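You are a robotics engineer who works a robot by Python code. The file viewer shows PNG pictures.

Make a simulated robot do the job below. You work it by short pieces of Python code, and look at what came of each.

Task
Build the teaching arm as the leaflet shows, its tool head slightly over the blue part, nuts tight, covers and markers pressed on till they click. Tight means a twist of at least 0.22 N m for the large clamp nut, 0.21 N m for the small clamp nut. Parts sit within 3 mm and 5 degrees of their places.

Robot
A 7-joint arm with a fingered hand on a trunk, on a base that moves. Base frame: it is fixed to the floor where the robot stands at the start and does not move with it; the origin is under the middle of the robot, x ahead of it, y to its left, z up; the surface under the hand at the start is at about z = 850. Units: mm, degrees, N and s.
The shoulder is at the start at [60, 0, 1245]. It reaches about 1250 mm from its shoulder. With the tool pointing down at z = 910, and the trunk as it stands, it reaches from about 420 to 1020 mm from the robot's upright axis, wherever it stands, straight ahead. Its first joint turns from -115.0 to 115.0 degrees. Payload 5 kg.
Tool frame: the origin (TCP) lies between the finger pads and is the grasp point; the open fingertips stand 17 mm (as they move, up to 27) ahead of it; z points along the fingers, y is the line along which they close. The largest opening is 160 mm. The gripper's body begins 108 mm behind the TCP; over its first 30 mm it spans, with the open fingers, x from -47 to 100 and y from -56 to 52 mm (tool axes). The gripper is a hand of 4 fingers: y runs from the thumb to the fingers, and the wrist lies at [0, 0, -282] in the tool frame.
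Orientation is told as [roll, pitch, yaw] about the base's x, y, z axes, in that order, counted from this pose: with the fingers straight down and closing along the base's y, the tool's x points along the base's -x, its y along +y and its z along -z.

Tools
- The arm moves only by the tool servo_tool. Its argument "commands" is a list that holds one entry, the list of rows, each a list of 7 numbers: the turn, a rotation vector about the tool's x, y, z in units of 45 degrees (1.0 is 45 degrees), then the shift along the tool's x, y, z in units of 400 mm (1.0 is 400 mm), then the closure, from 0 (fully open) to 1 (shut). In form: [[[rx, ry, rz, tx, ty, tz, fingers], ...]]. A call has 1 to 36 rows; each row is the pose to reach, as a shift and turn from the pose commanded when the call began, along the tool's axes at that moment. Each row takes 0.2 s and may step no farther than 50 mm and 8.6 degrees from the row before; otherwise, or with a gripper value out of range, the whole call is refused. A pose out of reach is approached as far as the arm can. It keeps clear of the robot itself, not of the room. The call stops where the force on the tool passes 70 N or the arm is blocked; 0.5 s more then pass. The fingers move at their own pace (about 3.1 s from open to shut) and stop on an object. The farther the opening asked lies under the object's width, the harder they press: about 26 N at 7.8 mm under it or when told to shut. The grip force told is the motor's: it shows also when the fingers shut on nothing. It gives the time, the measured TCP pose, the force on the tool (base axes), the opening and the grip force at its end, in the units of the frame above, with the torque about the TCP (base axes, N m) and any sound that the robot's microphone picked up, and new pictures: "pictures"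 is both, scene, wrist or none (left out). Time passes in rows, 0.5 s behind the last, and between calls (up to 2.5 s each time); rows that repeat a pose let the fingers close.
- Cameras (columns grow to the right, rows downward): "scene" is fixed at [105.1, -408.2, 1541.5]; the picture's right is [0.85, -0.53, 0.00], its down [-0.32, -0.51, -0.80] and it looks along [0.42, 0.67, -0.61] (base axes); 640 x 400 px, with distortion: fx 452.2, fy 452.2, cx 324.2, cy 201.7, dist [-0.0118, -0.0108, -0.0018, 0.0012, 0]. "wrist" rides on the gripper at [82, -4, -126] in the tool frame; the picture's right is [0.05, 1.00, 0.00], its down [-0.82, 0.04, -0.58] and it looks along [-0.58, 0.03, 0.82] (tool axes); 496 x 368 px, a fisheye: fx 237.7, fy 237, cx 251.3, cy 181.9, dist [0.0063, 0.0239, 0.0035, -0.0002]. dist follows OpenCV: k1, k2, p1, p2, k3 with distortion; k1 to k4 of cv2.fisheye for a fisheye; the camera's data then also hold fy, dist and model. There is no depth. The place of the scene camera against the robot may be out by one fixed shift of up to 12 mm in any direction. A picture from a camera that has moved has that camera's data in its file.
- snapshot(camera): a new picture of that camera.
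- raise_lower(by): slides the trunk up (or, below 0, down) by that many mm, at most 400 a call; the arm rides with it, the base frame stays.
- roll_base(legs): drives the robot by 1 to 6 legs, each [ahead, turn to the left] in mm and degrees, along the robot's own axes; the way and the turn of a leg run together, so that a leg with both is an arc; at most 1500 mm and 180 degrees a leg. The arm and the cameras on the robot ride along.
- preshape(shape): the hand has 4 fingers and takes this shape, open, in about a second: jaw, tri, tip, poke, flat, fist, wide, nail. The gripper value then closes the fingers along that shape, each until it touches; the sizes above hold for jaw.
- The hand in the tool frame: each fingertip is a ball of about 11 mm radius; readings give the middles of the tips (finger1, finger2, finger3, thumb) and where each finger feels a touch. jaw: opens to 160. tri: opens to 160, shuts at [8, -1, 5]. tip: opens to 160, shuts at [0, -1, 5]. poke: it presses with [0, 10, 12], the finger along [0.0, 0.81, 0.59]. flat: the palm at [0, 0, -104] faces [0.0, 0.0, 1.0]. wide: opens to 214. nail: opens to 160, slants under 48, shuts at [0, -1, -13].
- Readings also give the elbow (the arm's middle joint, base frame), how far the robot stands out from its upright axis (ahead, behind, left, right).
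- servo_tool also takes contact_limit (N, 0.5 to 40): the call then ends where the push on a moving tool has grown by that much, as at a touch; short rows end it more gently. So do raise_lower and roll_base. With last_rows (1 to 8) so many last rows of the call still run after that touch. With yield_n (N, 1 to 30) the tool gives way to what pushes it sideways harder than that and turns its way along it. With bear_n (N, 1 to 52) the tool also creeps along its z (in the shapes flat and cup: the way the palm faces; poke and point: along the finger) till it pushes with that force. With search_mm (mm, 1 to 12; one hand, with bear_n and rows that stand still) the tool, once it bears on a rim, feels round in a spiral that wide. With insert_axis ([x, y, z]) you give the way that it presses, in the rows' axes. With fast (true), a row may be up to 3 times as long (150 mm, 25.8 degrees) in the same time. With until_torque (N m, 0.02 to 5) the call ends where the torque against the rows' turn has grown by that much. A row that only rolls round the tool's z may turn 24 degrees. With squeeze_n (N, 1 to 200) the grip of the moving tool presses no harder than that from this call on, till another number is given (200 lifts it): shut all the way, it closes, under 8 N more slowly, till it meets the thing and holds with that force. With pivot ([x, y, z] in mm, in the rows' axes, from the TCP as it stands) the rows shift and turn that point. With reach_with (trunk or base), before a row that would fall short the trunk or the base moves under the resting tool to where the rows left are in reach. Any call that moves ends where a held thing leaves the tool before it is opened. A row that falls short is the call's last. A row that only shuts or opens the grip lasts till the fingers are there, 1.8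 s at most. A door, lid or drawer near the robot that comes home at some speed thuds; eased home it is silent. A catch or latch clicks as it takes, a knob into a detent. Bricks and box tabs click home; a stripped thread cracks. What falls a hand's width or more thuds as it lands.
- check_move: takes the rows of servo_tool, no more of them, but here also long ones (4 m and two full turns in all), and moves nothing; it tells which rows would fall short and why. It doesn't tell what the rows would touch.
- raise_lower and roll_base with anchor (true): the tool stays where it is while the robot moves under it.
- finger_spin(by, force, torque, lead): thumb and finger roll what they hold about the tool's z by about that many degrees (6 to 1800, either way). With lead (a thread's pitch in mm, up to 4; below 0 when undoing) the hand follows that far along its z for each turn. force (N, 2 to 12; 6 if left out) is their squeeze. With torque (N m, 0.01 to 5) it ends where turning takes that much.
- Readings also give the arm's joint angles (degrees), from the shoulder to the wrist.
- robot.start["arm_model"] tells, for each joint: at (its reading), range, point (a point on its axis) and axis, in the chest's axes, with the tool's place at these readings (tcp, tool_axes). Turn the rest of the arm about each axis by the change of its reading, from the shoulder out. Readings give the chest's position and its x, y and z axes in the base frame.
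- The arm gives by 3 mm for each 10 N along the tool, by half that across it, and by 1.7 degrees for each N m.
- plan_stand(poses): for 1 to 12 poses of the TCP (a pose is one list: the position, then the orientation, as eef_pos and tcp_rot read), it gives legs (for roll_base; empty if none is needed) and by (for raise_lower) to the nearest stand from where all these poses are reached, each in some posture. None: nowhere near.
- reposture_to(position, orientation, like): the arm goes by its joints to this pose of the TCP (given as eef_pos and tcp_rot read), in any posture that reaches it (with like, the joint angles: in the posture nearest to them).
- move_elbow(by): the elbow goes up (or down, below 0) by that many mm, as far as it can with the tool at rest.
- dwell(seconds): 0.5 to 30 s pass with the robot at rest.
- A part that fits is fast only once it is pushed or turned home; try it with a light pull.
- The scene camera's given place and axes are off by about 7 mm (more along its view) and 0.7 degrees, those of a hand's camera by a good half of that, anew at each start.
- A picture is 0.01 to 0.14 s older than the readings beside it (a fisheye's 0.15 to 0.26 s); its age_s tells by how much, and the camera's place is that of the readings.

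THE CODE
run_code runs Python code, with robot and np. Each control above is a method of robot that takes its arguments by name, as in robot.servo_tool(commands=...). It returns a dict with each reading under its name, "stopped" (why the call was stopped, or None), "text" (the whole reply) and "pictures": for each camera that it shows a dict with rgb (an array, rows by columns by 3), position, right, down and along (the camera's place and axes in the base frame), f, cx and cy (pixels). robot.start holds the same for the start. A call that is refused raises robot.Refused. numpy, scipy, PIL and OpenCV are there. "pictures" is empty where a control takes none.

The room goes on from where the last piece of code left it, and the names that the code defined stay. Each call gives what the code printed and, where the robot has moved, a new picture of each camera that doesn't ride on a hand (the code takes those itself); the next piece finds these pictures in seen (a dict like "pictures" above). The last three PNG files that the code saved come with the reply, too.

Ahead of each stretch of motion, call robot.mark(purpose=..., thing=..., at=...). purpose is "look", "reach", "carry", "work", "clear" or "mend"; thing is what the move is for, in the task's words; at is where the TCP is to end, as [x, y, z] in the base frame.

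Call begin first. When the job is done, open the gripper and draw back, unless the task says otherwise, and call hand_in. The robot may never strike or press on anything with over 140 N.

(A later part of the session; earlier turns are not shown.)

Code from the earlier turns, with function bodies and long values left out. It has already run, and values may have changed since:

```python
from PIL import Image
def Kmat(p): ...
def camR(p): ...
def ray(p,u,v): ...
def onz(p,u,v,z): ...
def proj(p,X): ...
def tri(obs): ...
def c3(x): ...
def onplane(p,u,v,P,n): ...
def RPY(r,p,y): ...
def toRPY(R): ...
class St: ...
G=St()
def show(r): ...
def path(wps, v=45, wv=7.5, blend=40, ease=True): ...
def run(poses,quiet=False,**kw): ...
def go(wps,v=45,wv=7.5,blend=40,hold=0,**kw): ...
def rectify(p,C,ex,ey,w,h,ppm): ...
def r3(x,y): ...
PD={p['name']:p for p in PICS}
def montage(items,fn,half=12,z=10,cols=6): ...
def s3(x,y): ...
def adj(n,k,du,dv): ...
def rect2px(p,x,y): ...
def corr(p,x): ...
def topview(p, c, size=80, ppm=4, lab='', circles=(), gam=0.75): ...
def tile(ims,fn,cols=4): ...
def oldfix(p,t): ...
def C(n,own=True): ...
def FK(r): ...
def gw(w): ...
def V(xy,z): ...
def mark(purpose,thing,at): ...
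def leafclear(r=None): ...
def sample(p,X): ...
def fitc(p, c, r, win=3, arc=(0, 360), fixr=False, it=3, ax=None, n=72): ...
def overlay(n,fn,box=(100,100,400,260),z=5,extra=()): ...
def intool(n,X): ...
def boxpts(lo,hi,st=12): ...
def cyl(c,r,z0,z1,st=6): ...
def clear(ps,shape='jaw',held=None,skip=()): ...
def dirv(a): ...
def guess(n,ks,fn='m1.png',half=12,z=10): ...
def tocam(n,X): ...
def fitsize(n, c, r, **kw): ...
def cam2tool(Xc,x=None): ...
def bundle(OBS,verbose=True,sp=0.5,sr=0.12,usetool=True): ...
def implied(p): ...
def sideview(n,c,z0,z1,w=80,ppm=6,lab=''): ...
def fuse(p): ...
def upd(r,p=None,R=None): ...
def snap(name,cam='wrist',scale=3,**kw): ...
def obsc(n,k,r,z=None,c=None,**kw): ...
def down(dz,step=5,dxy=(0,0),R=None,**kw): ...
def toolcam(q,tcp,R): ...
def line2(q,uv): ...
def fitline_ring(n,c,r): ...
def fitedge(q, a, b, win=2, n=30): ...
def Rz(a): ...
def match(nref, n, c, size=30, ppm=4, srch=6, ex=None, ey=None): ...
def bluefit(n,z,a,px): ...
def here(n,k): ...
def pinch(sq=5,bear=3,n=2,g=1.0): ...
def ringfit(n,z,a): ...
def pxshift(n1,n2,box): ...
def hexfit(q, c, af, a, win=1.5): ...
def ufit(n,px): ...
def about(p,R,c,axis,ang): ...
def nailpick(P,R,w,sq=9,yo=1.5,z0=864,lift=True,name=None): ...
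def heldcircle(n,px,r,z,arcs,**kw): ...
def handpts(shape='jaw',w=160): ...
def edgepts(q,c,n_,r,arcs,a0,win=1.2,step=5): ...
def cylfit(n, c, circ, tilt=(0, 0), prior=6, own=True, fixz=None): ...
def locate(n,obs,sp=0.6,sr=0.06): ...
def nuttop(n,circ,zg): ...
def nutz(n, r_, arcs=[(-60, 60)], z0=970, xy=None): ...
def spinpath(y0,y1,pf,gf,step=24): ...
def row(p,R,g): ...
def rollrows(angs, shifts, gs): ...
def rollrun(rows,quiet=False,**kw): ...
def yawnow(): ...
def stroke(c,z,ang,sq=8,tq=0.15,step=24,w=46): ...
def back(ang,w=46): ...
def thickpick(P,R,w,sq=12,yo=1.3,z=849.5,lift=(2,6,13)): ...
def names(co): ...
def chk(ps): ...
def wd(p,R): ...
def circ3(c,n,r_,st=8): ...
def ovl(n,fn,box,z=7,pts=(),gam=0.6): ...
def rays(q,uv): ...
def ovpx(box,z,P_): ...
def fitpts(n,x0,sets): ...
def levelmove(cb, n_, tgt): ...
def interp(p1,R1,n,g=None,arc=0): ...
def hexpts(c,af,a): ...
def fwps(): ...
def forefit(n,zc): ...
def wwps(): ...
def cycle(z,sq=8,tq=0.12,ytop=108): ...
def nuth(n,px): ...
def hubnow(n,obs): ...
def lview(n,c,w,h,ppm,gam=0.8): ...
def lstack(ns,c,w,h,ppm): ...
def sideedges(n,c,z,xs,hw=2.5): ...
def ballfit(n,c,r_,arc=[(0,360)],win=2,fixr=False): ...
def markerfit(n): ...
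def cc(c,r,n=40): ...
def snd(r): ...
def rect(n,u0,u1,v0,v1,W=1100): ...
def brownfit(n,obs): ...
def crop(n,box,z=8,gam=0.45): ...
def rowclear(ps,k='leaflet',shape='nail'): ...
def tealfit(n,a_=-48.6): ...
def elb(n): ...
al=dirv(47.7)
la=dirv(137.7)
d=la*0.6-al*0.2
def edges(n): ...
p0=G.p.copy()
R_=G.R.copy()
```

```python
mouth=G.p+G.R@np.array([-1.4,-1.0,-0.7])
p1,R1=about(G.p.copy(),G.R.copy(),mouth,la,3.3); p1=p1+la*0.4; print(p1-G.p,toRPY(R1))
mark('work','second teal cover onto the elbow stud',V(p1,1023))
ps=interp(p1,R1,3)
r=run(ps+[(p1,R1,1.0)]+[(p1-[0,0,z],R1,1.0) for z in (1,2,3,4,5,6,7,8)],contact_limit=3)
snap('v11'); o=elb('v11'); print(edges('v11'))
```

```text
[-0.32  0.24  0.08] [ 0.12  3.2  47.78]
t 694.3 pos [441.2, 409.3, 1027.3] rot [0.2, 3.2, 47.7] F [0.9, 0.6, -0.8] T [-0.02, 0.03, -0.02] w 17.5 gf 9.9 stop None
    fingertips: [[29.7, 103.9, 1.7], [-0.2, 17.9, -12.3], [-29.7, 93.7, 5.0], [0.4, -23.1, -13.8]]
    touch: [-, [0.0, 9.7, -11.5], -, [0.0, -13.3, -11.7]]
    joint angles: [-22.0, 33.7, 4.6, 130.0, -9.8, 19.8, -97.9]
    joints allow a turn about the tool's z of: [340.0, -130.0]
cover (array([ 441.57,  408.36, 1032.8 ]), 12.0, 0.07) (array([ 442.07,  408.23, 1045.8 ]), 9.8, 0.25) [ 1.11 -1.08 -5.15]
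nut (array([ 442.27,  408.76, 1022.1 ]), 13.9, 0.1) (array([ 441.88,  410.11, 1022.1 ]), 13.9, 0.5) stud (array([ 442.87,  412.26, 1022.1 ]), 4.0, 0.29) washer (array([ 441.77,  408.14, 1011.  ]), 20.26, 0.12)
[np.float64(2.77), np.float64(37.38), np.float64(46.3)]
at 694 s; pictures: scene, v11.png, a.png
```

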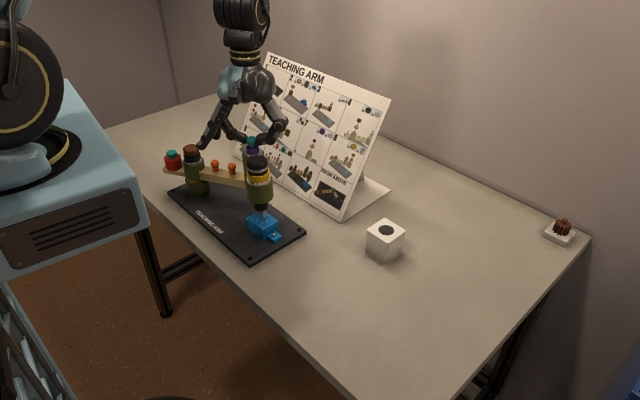

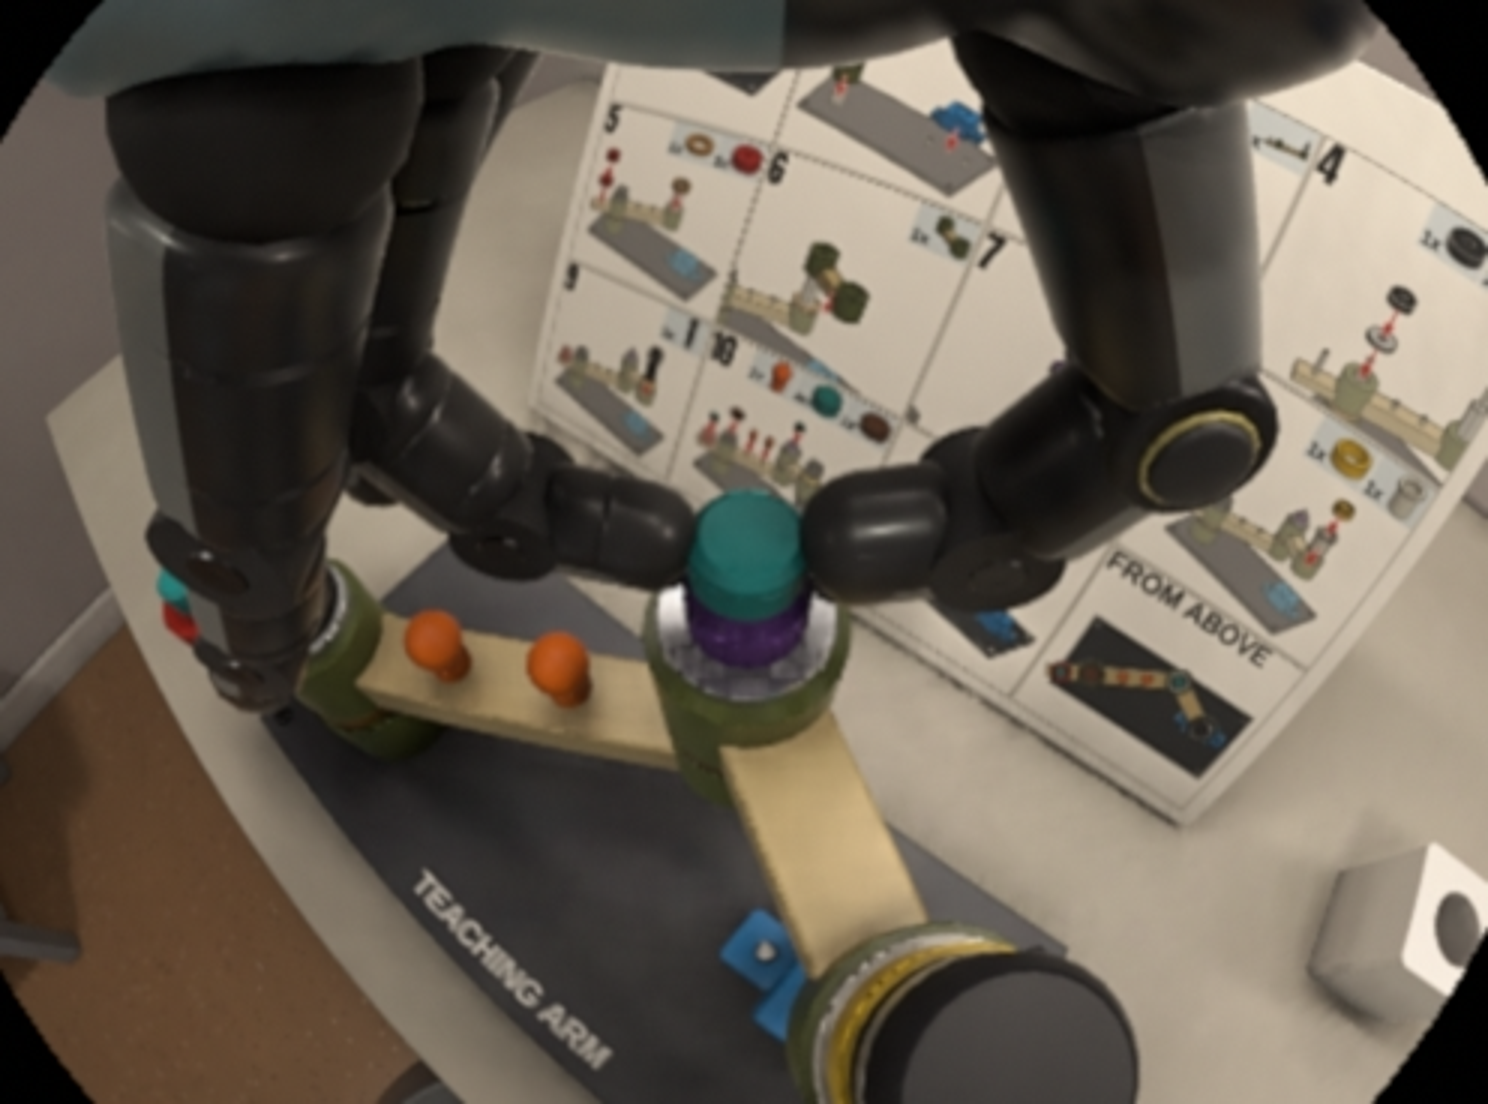

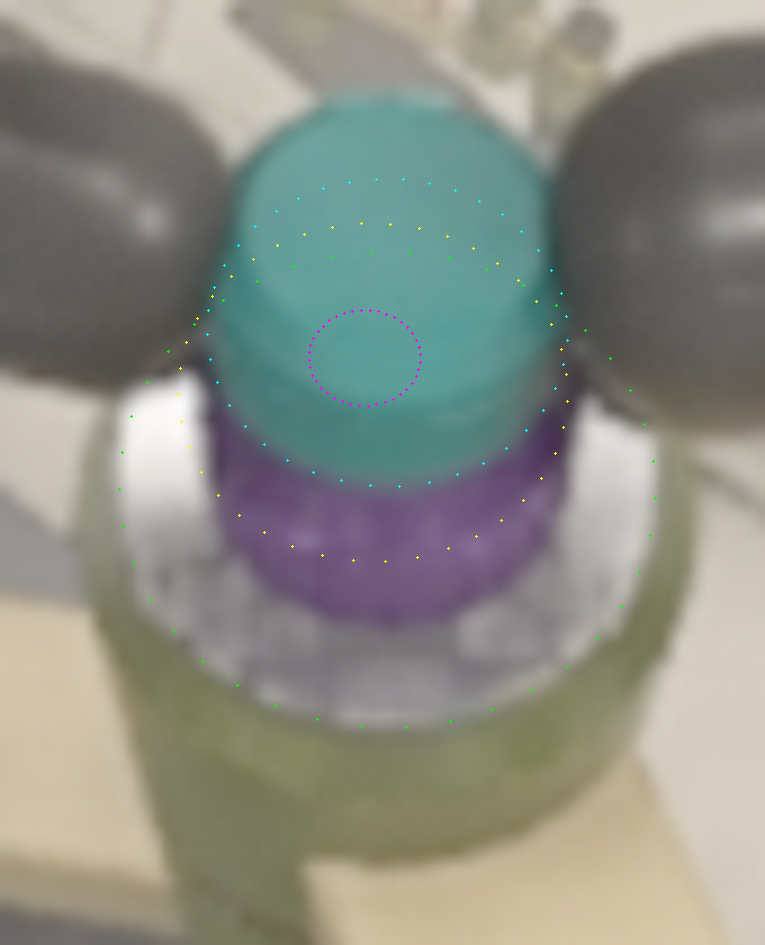

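```python
r=down(9,step=1.3,dxy=(0.2,0.2),contact_limit=10,squeeze_n=14)
print(snd(r)); snap('v12')
```

```text
t 696.6 pos [441.7, 409.7, 1022.2] rot [0.2, 3.1, 47.7] F [-0.4, -0.8, 4.0] T [-0.04, 0.0, 0.0] w 19.0 gf 14.0 stop stopped in row 7: the force on the tool changed by as much as was asked; the commanded pose now lies on the row's line, as far along as the tool got
    fingertips: [[29.7, 103.9, 1.7], [0.3, 18.0, -12.9], [-29.7, 93.7, 5.0], [-0.2, -22.1, -15.6]]
    touch: [-, [0.0, 11.1, -13.3], -, [-0.2, -13.2, -14.1]]
    joint angles: [-22.1, 34.4, 4.5, 129.8, -10.1, 19.3, -97.6]
    joints allow a turn about the tool's z of: [340.0, -130.0]
    heard: snap
    stopped in row 7: the force on the tool changed by as much as was asked; the commanded pose now lies on the row's line, as far along as the tool got
['heard: snap']
at 697 s; pictures: scene, v12.png
```

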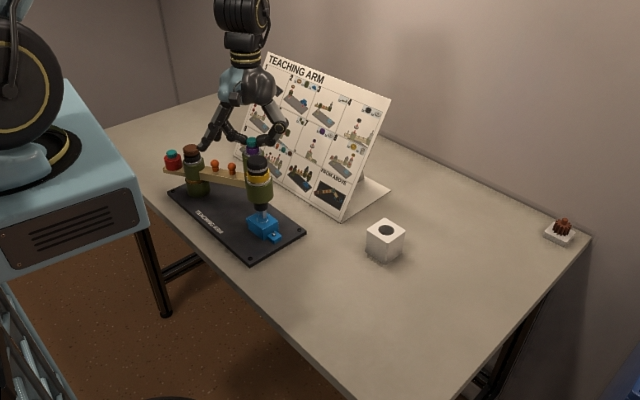

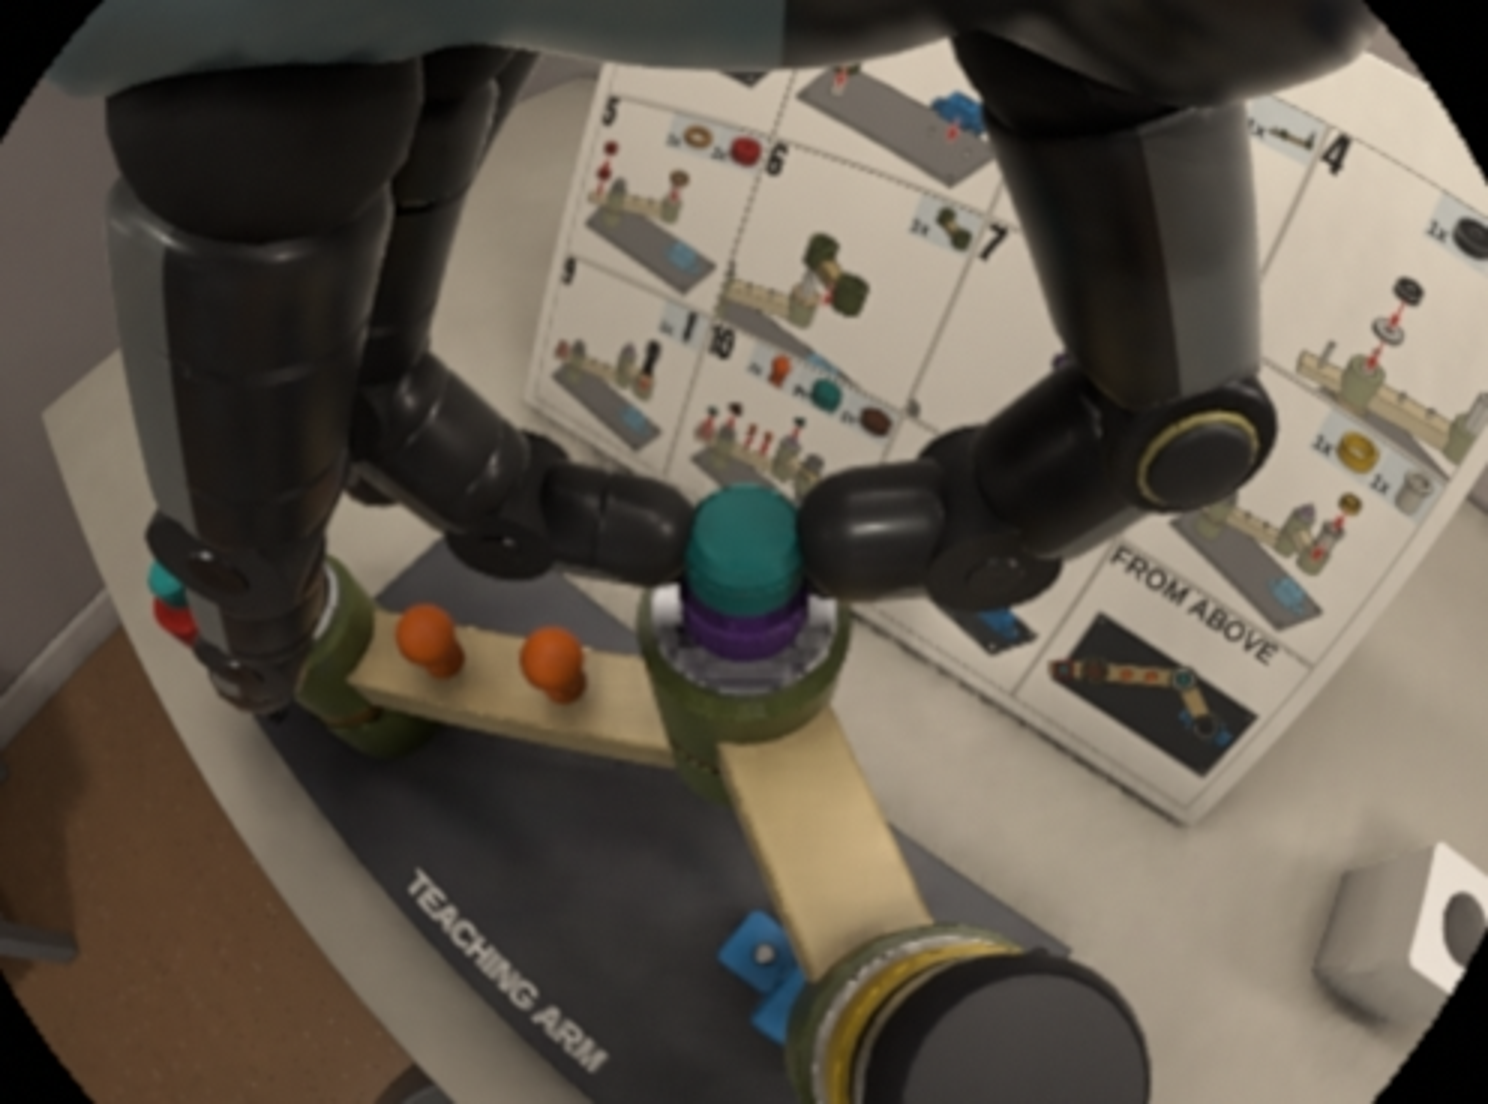

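```python
p0=G.p.copy()
r=run([(p0+[0,0,z],G.R,1.0) for z in (0.8,1.6,2.3,3.0,3.6,4.2)],contact_limit=6.5)
print(snd(r),G.p,G.mp)
snap('v13')
im=Image.new('RGB',(1600,900)); im.paste(crop('v12',(200,105,300,217)),(0,0)); im.paste(crop('v13',(200,105,300,217)),(800,0)); im.save('b.png')
```

```text
t 698.0 pos [441.2, 410.2, 1023.8] rot [0.2, 3.2, 47.7] F [1.0, -0.5, -2.2] T [-0.03, -0.03, -0.02] w 18.4 gf 14.2 stop None
    fingertips: [[29.7, 103.9, 1.7], [-0.9, 17.5, -12.2], [-29.7, 93.7, 5.0], [0.1, -22.4, -15.2]]
    touch: [-, [0.1, 10.8, -11.7], -, [-0.3, -12.9, -13.3]]
    joint angles: [-22.0, 34.2, 4.6, 129.9, -10.1, 19.6, -97.6]
    joints allow a turn about the tool's z of: [340.0, -130.0]
[] [ 441.5   409.89 1023.87] [ 441.5   409.89 1023.87]
at 698 s; pictures: scene, v13.png, b.png
```

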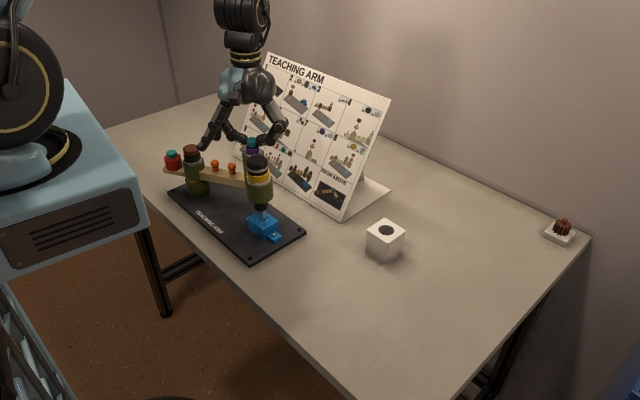

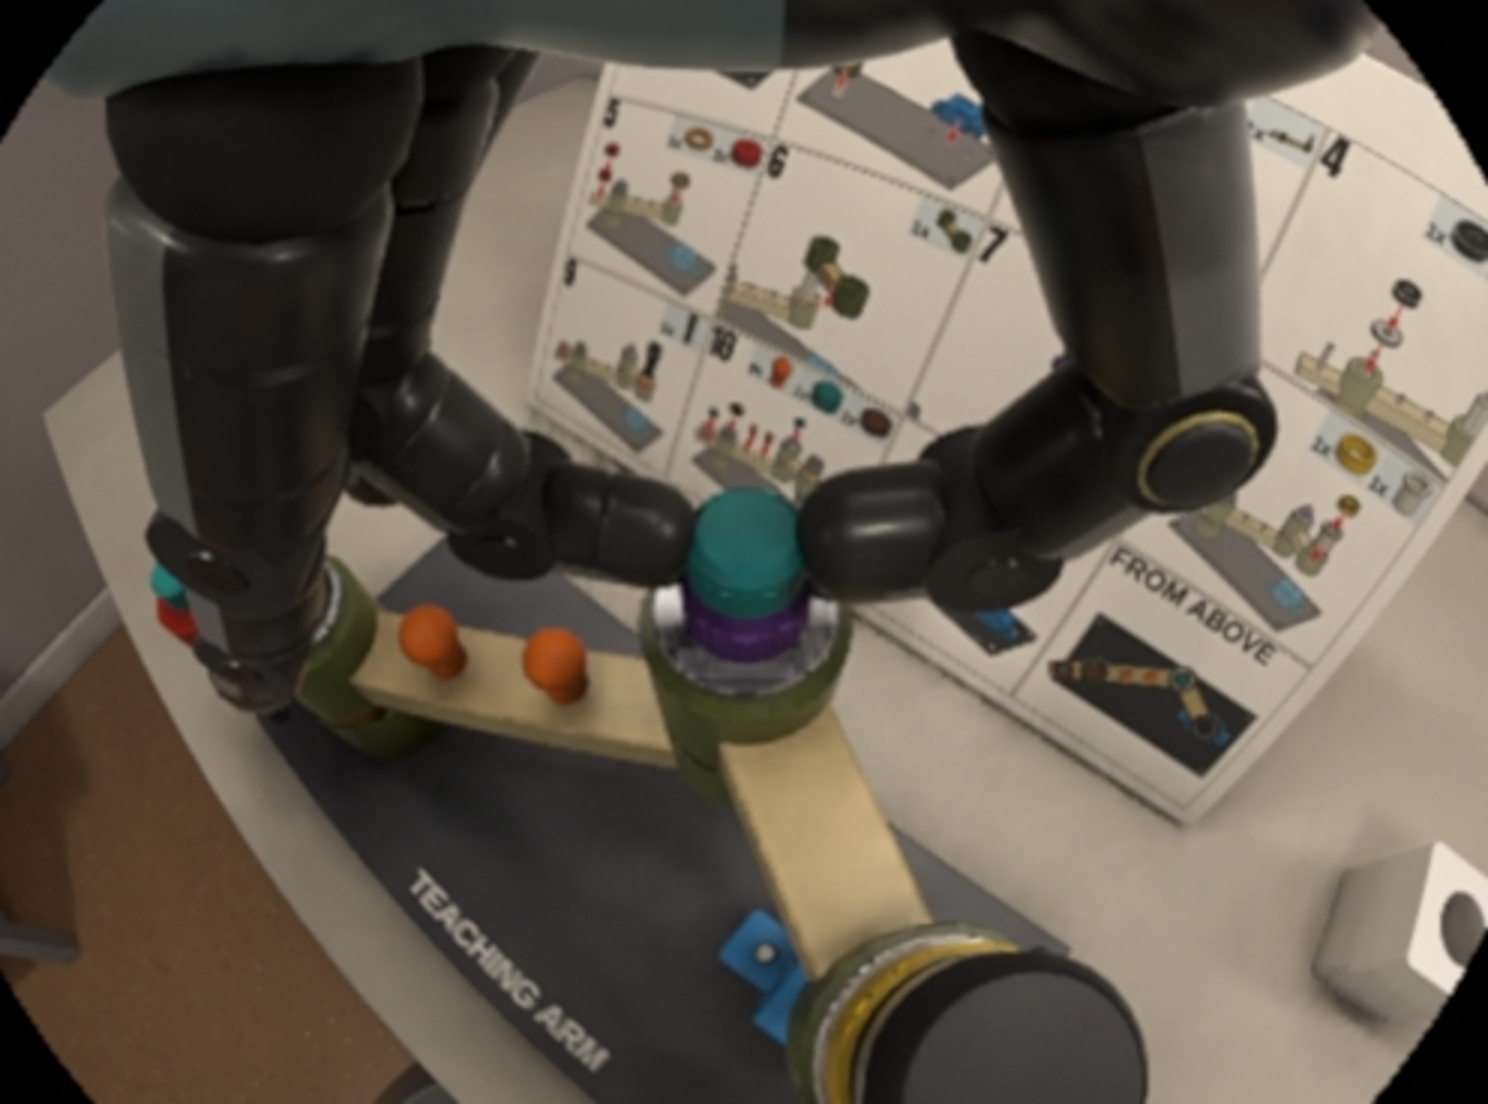

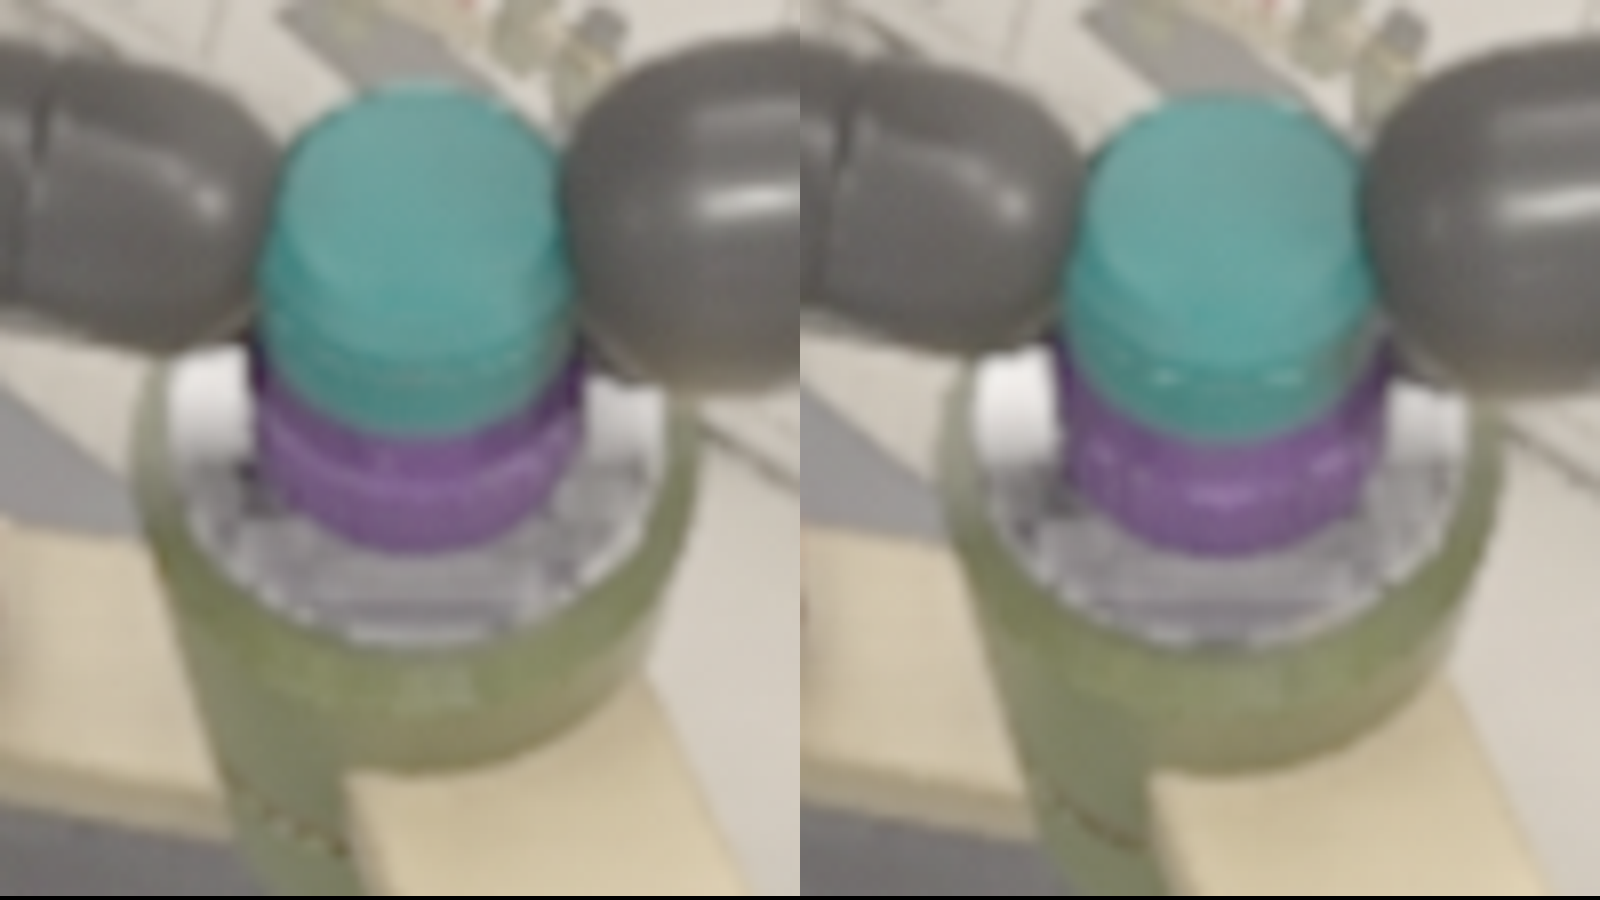

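```python
p0=G.p.copy(); R_=G.R.copy(); E=np.array([450,140,1150.]); Re=RPY(0,0,70)
wps=[(p0+[0,0,105],RPY(0,0,48),gw(45)),(V((445,270),1155),RPY(0,0,58),gw(110)),(E,Re,0.0)]
mark('clear','second teal cover and the finished teaching arm',E)
r=run([(p0,R_,gw(29)),(p0,R_,gw(34)),(p0+[0,0,3],R_,gw(34)),(p0+[0,0,14],R_,gw(34))],quiet=True)
ps=path(wps,v=36,blend=40); print(clear(ps[1:],'nail'),[round(wd(p,R)) for p,R,g in ps])
r=run(ps+[ps[-1]]*3)
snap('z1'); snap('z1s','scene',2)
```

```text
{'post': 106, 'epost': 57, 'fore': 71, 'head': 69} [482, 477, 469, 458, 447, 438, 431, 426, 423, 422, 424, 425]
t 703.8 pos [450.5, 140.1, 1150.0] rot [-0.2, -0.1, 69.8] F [0.3, -0.1, -0.4] T [0.01, -0.03, 0.0] w 121.9 gf 0.0 stop None
    mean force: [0.31, -0.39, 0.21]
    fingertips: [[29.7, 123.9, -13.9], [0.0, 76.2, 6.7], [-30.4, 125.2, -14.3], [-0.3, -74.3, 4.4]]
    joint angles: [19.4, 14.4, 11.0, 138.4, -5.9, 27.4, -158.9]
    joints allow a turn about the tool's z of: [360.0, -70.0]
at 704 s; pictures: scene, z1.png, z1s.png
```

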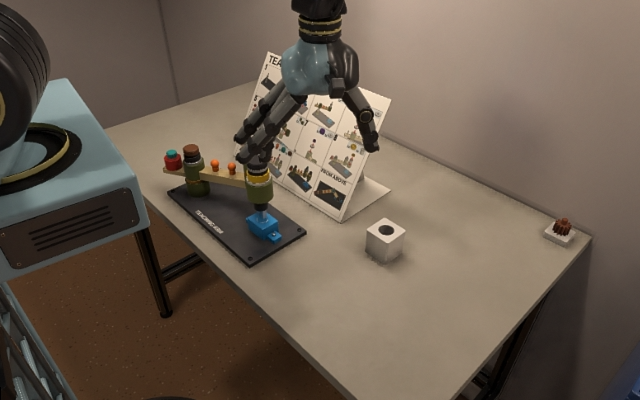

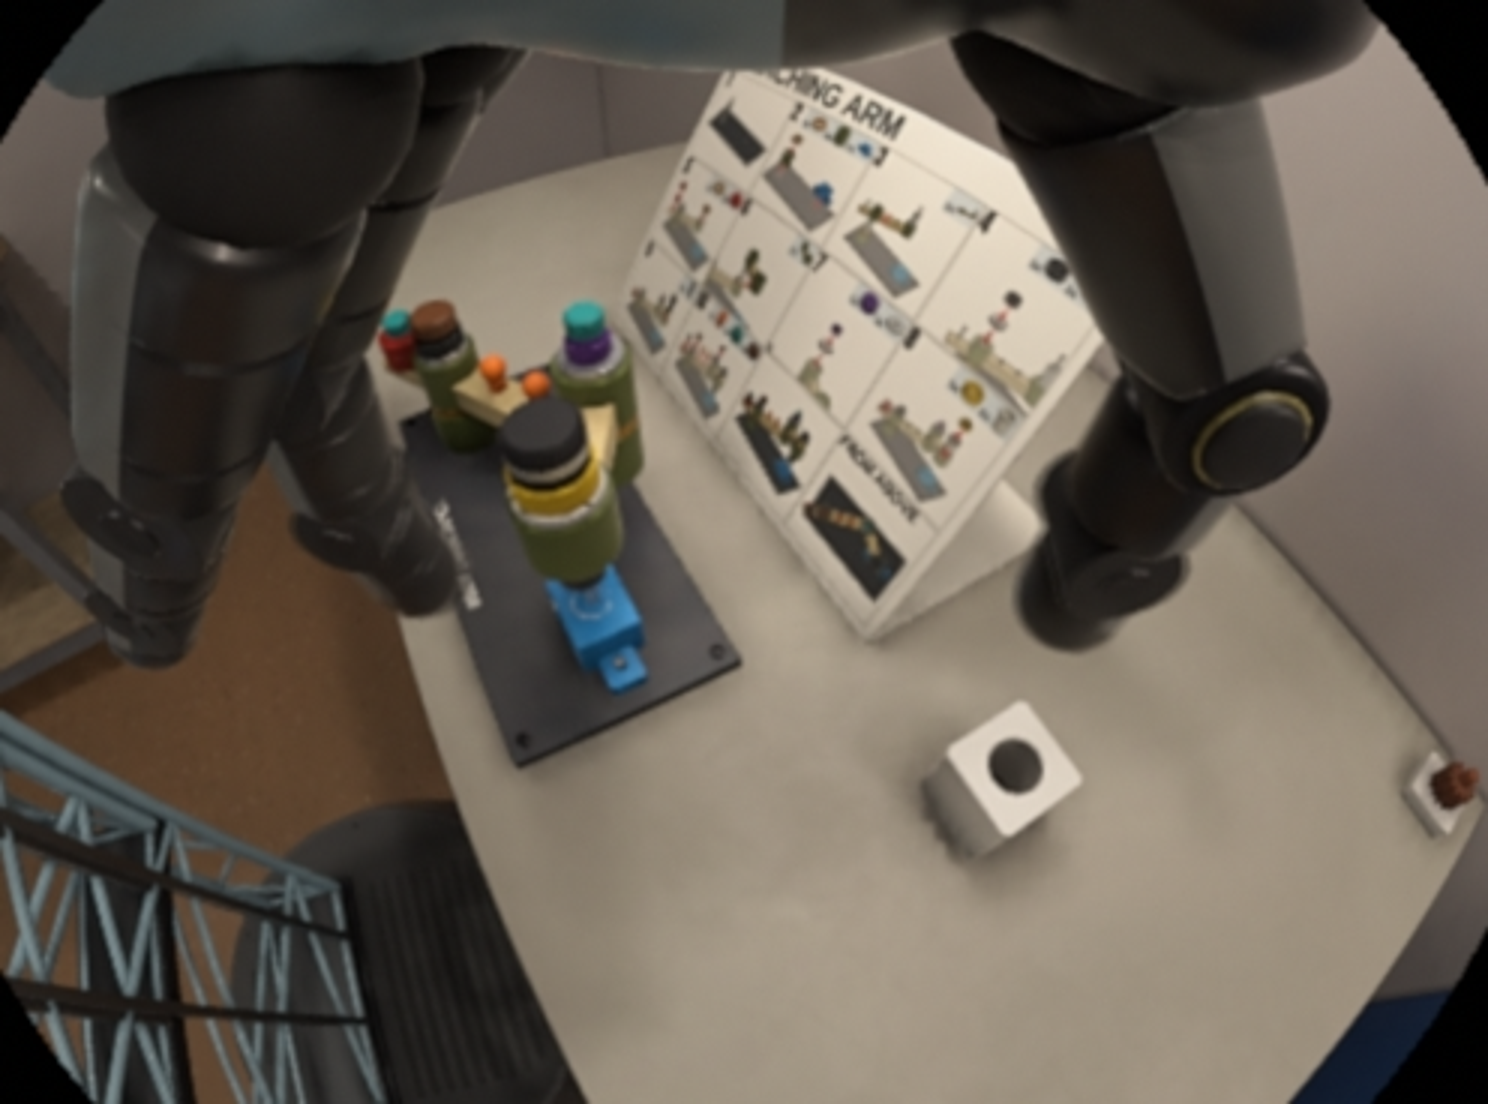

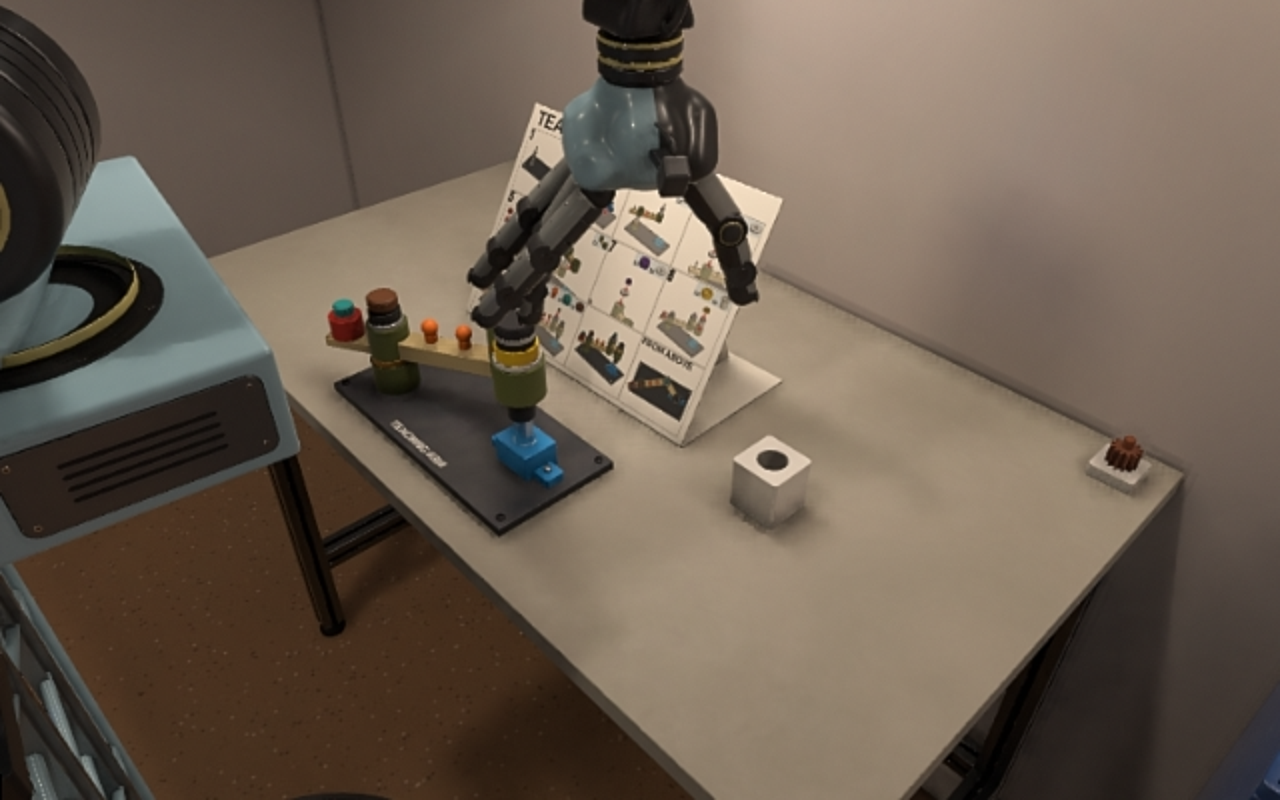

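```python
import cv2
snap('z2')
q=hubnow('z2',{'sc4':(523,739),'sc3':(717,652),'pin2':(621,663),'sc1':(412,423)})
for z in (1050,1052,1054):
    print(z,fitc(q,V((409.4,309.9),z),17,win=3))
def sc(n,box,z=10):
    return Image.fromarray((255*(PD[n]['rgb']/255.)**0.6).astype(np.uint8)).crop(box).resize(((box[2]-box[0])*z,(box[3]-box[1])*z),Image.BICUBIC)
box=(235,165,290,245); im=Image.new('RGB',(1650,800))
for i,n in enumerate(('l3s','l4s','z1s')): im.paste(sc(n,box),(550*i,0))
im.save('b.png')
def shift(a,b,box):
    A=cv2.cvtColor(PD[a]['rgb'],cv2.COLOR_RGB2GRAY).astype(np.float32); B=cv2.cvtColor(PD[b]['rgb'],cv2.COLOR_RGB2GRAY).astype(np.float32)
    T=A[box[1]:box[3],box[0]:box[2]]; W=np.array([[1,0,box[0]],[0,1,box[1]]],np.float32)
    cc_,W=cv2.findTransformECC(T,B,W,cv2.MOTION_TRANSLATION,(3,100,1e-6),None,1); return round(cc_,3),(W[:,2]-box[:2]).round(2)
for a in ('l3s','l4s'):
    print(a,'hub',shift(a,'z1s',(246,185,276,210)),'blue',shift(a,'z1s',(245,222,285,245)))
p_=proj(q,np.array([[409.1,310,905.]]))[0]
ovl('z2','a.png',(275,130,335,245),z=9,pts=[cc((409.1,310,1052),17),cc((409.1,310,1003),26)],gam=0.6)
```

```text
DP [ 0.81  0.26 -0.29 -0.03  0.08  0.01] {'sc4': np.float64(0.4), 'sc3': np.float64(0.2), 'pin2': np.float64(0.4), 'sc1': np.float64(0.3)}
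1050 (array([ 408.28,  312.42, 1050.  ]), 17.87, 0.4)
1052 (array([ 408.44,  310.19, 1052.  ]), 17.76, 0.4)
1054 (array([ 409.36,  308.15, 1054.  ]), 18.11, 0.65)
l3s hub (0.95, array([0.15, 0.22])) blue (0.964, array([-0.1 ,  0.16]))
l4s hub (0.935, array([0.28, 0.23])) blue (0.974, array([-0.19,  0.05]))
at 704 s; pictures: z2.png, b.png, a.png
```

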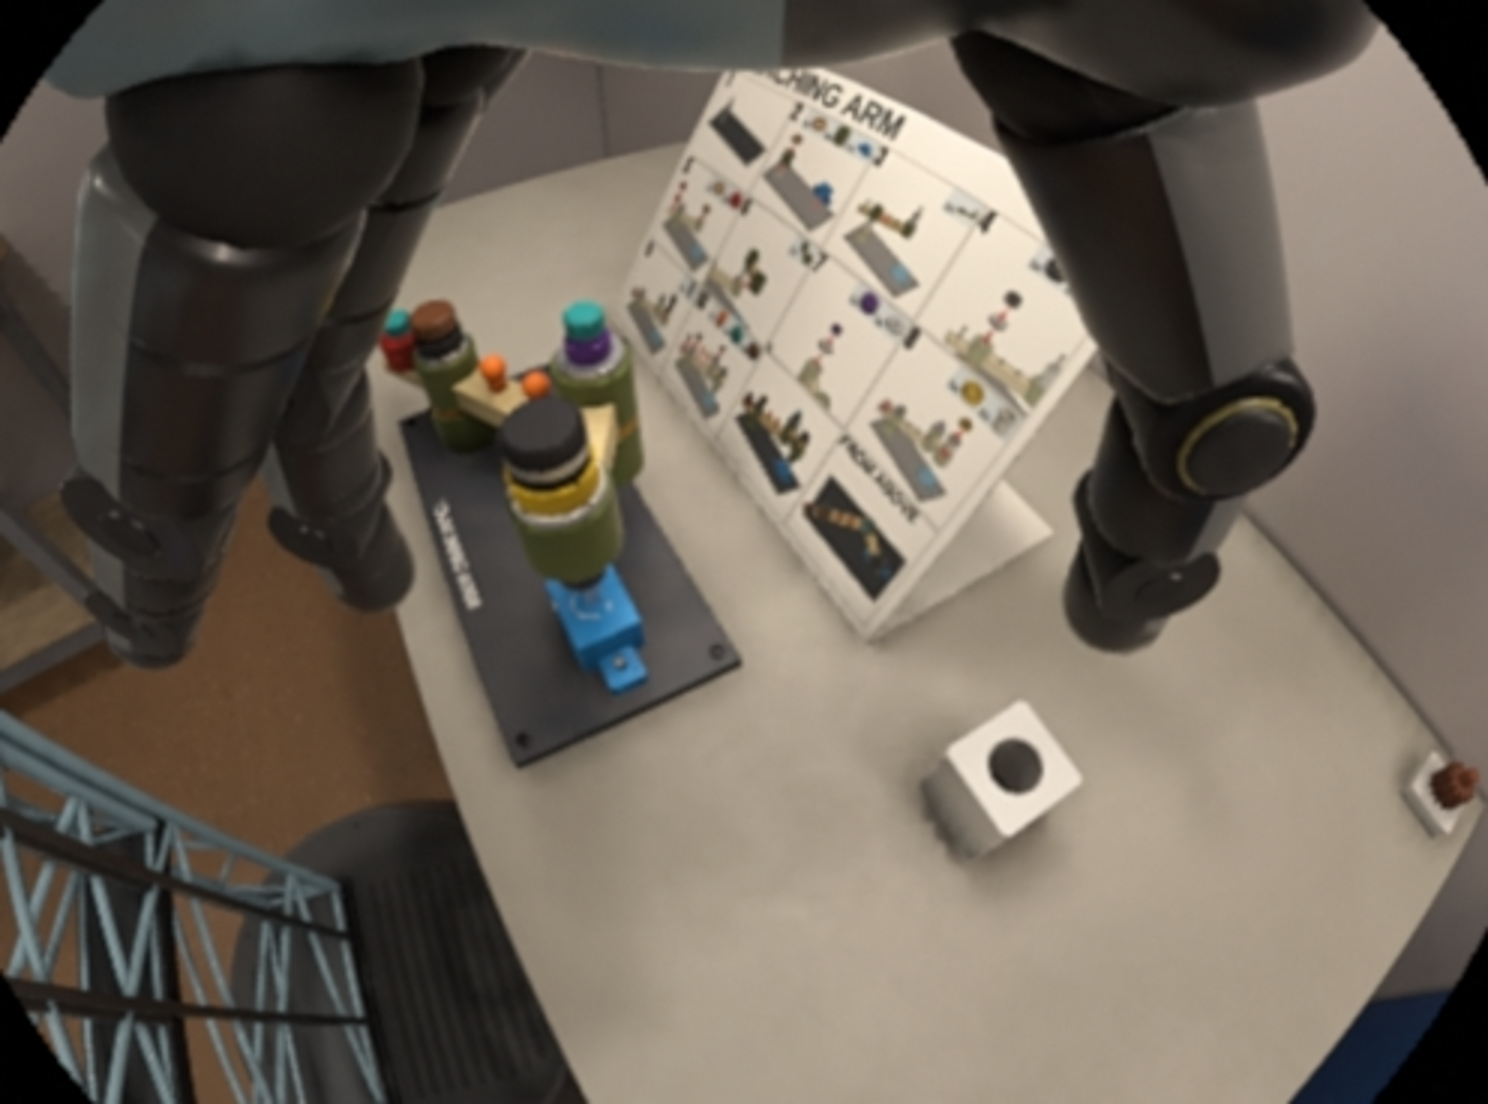

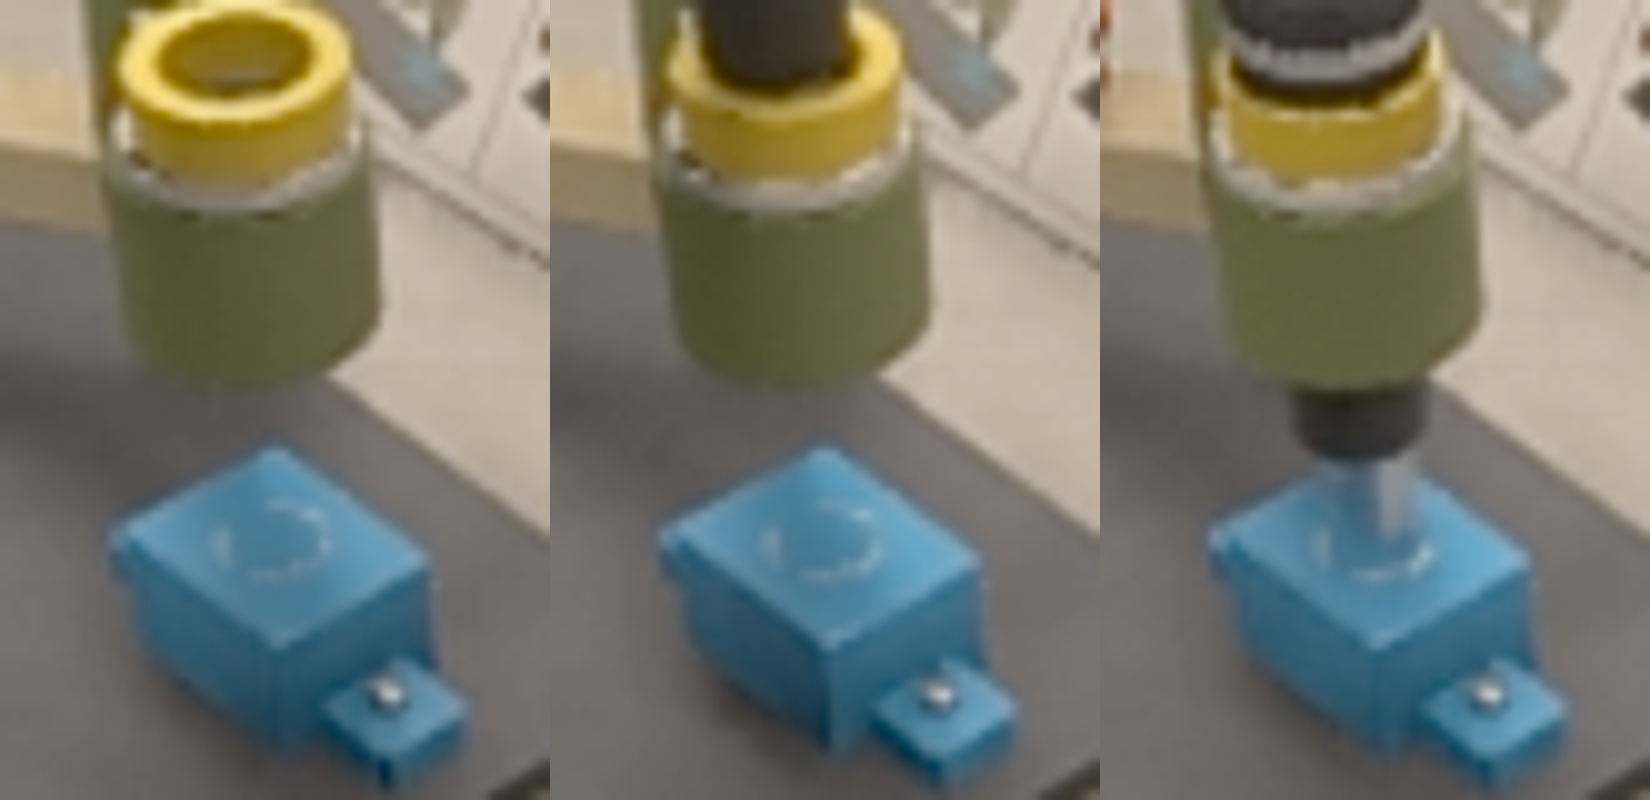

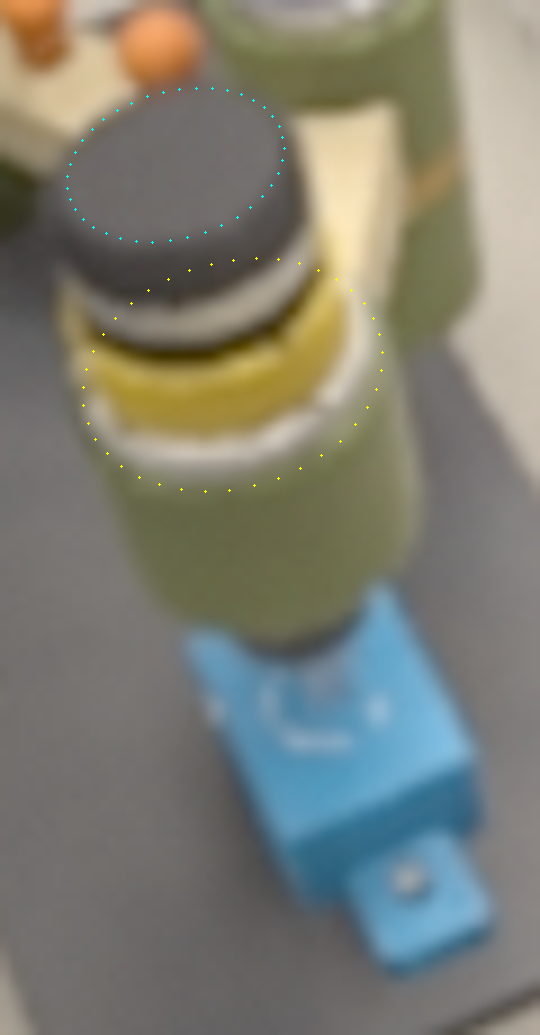

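```python
s0=robot.start['pictures']['scene']['rgb']; s1=PD['z1s']['rgb']
im=Image.new('RGB',(1280,400)); im.paste(Image.fromarray(s0),(0,0)); im.paste(Image.fromarray(s1),(640,0)); im.save('a.png')
PD['start_s']={'rgb':s0}
for k,b in (('gear',(540,212,582,250)),('stand',(362,240,410,266)),('leaflet',(305,170,375,225)),('plate',(230,250,265,268))):
    try: print(k,shift('start_s','z1s',b))
    except Exception as e: print(k,'no match')
```

```text
gear (0.987, array([-0.08,  0.1 ]))
stand (0.933, array([-0.15, -0.03]))
leaflet (0.97, array([-0.01, -0.01]))
plate (0.95, array([ 0.07, -0.08]))
at 704 s; pictures: a.png
```

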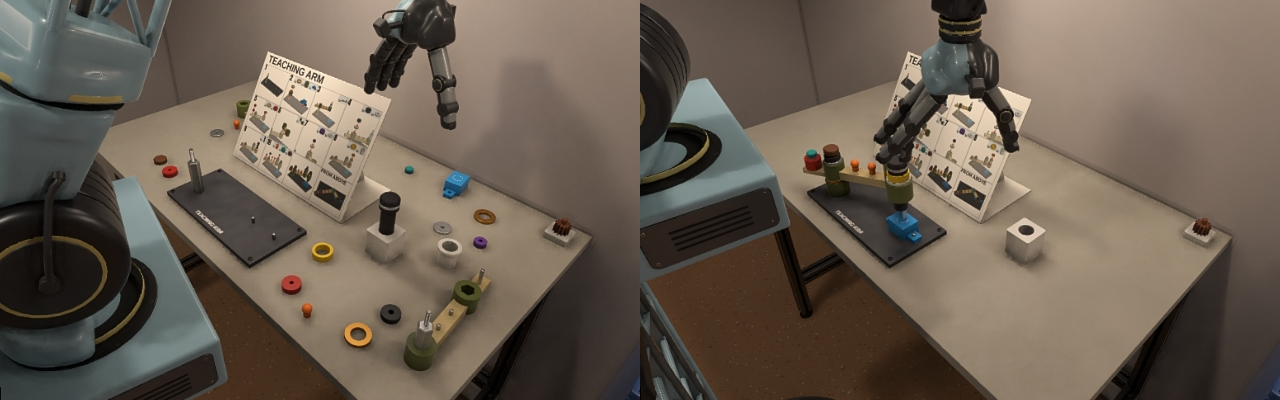

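Request:
hand_in()

```text
Handed in.
```

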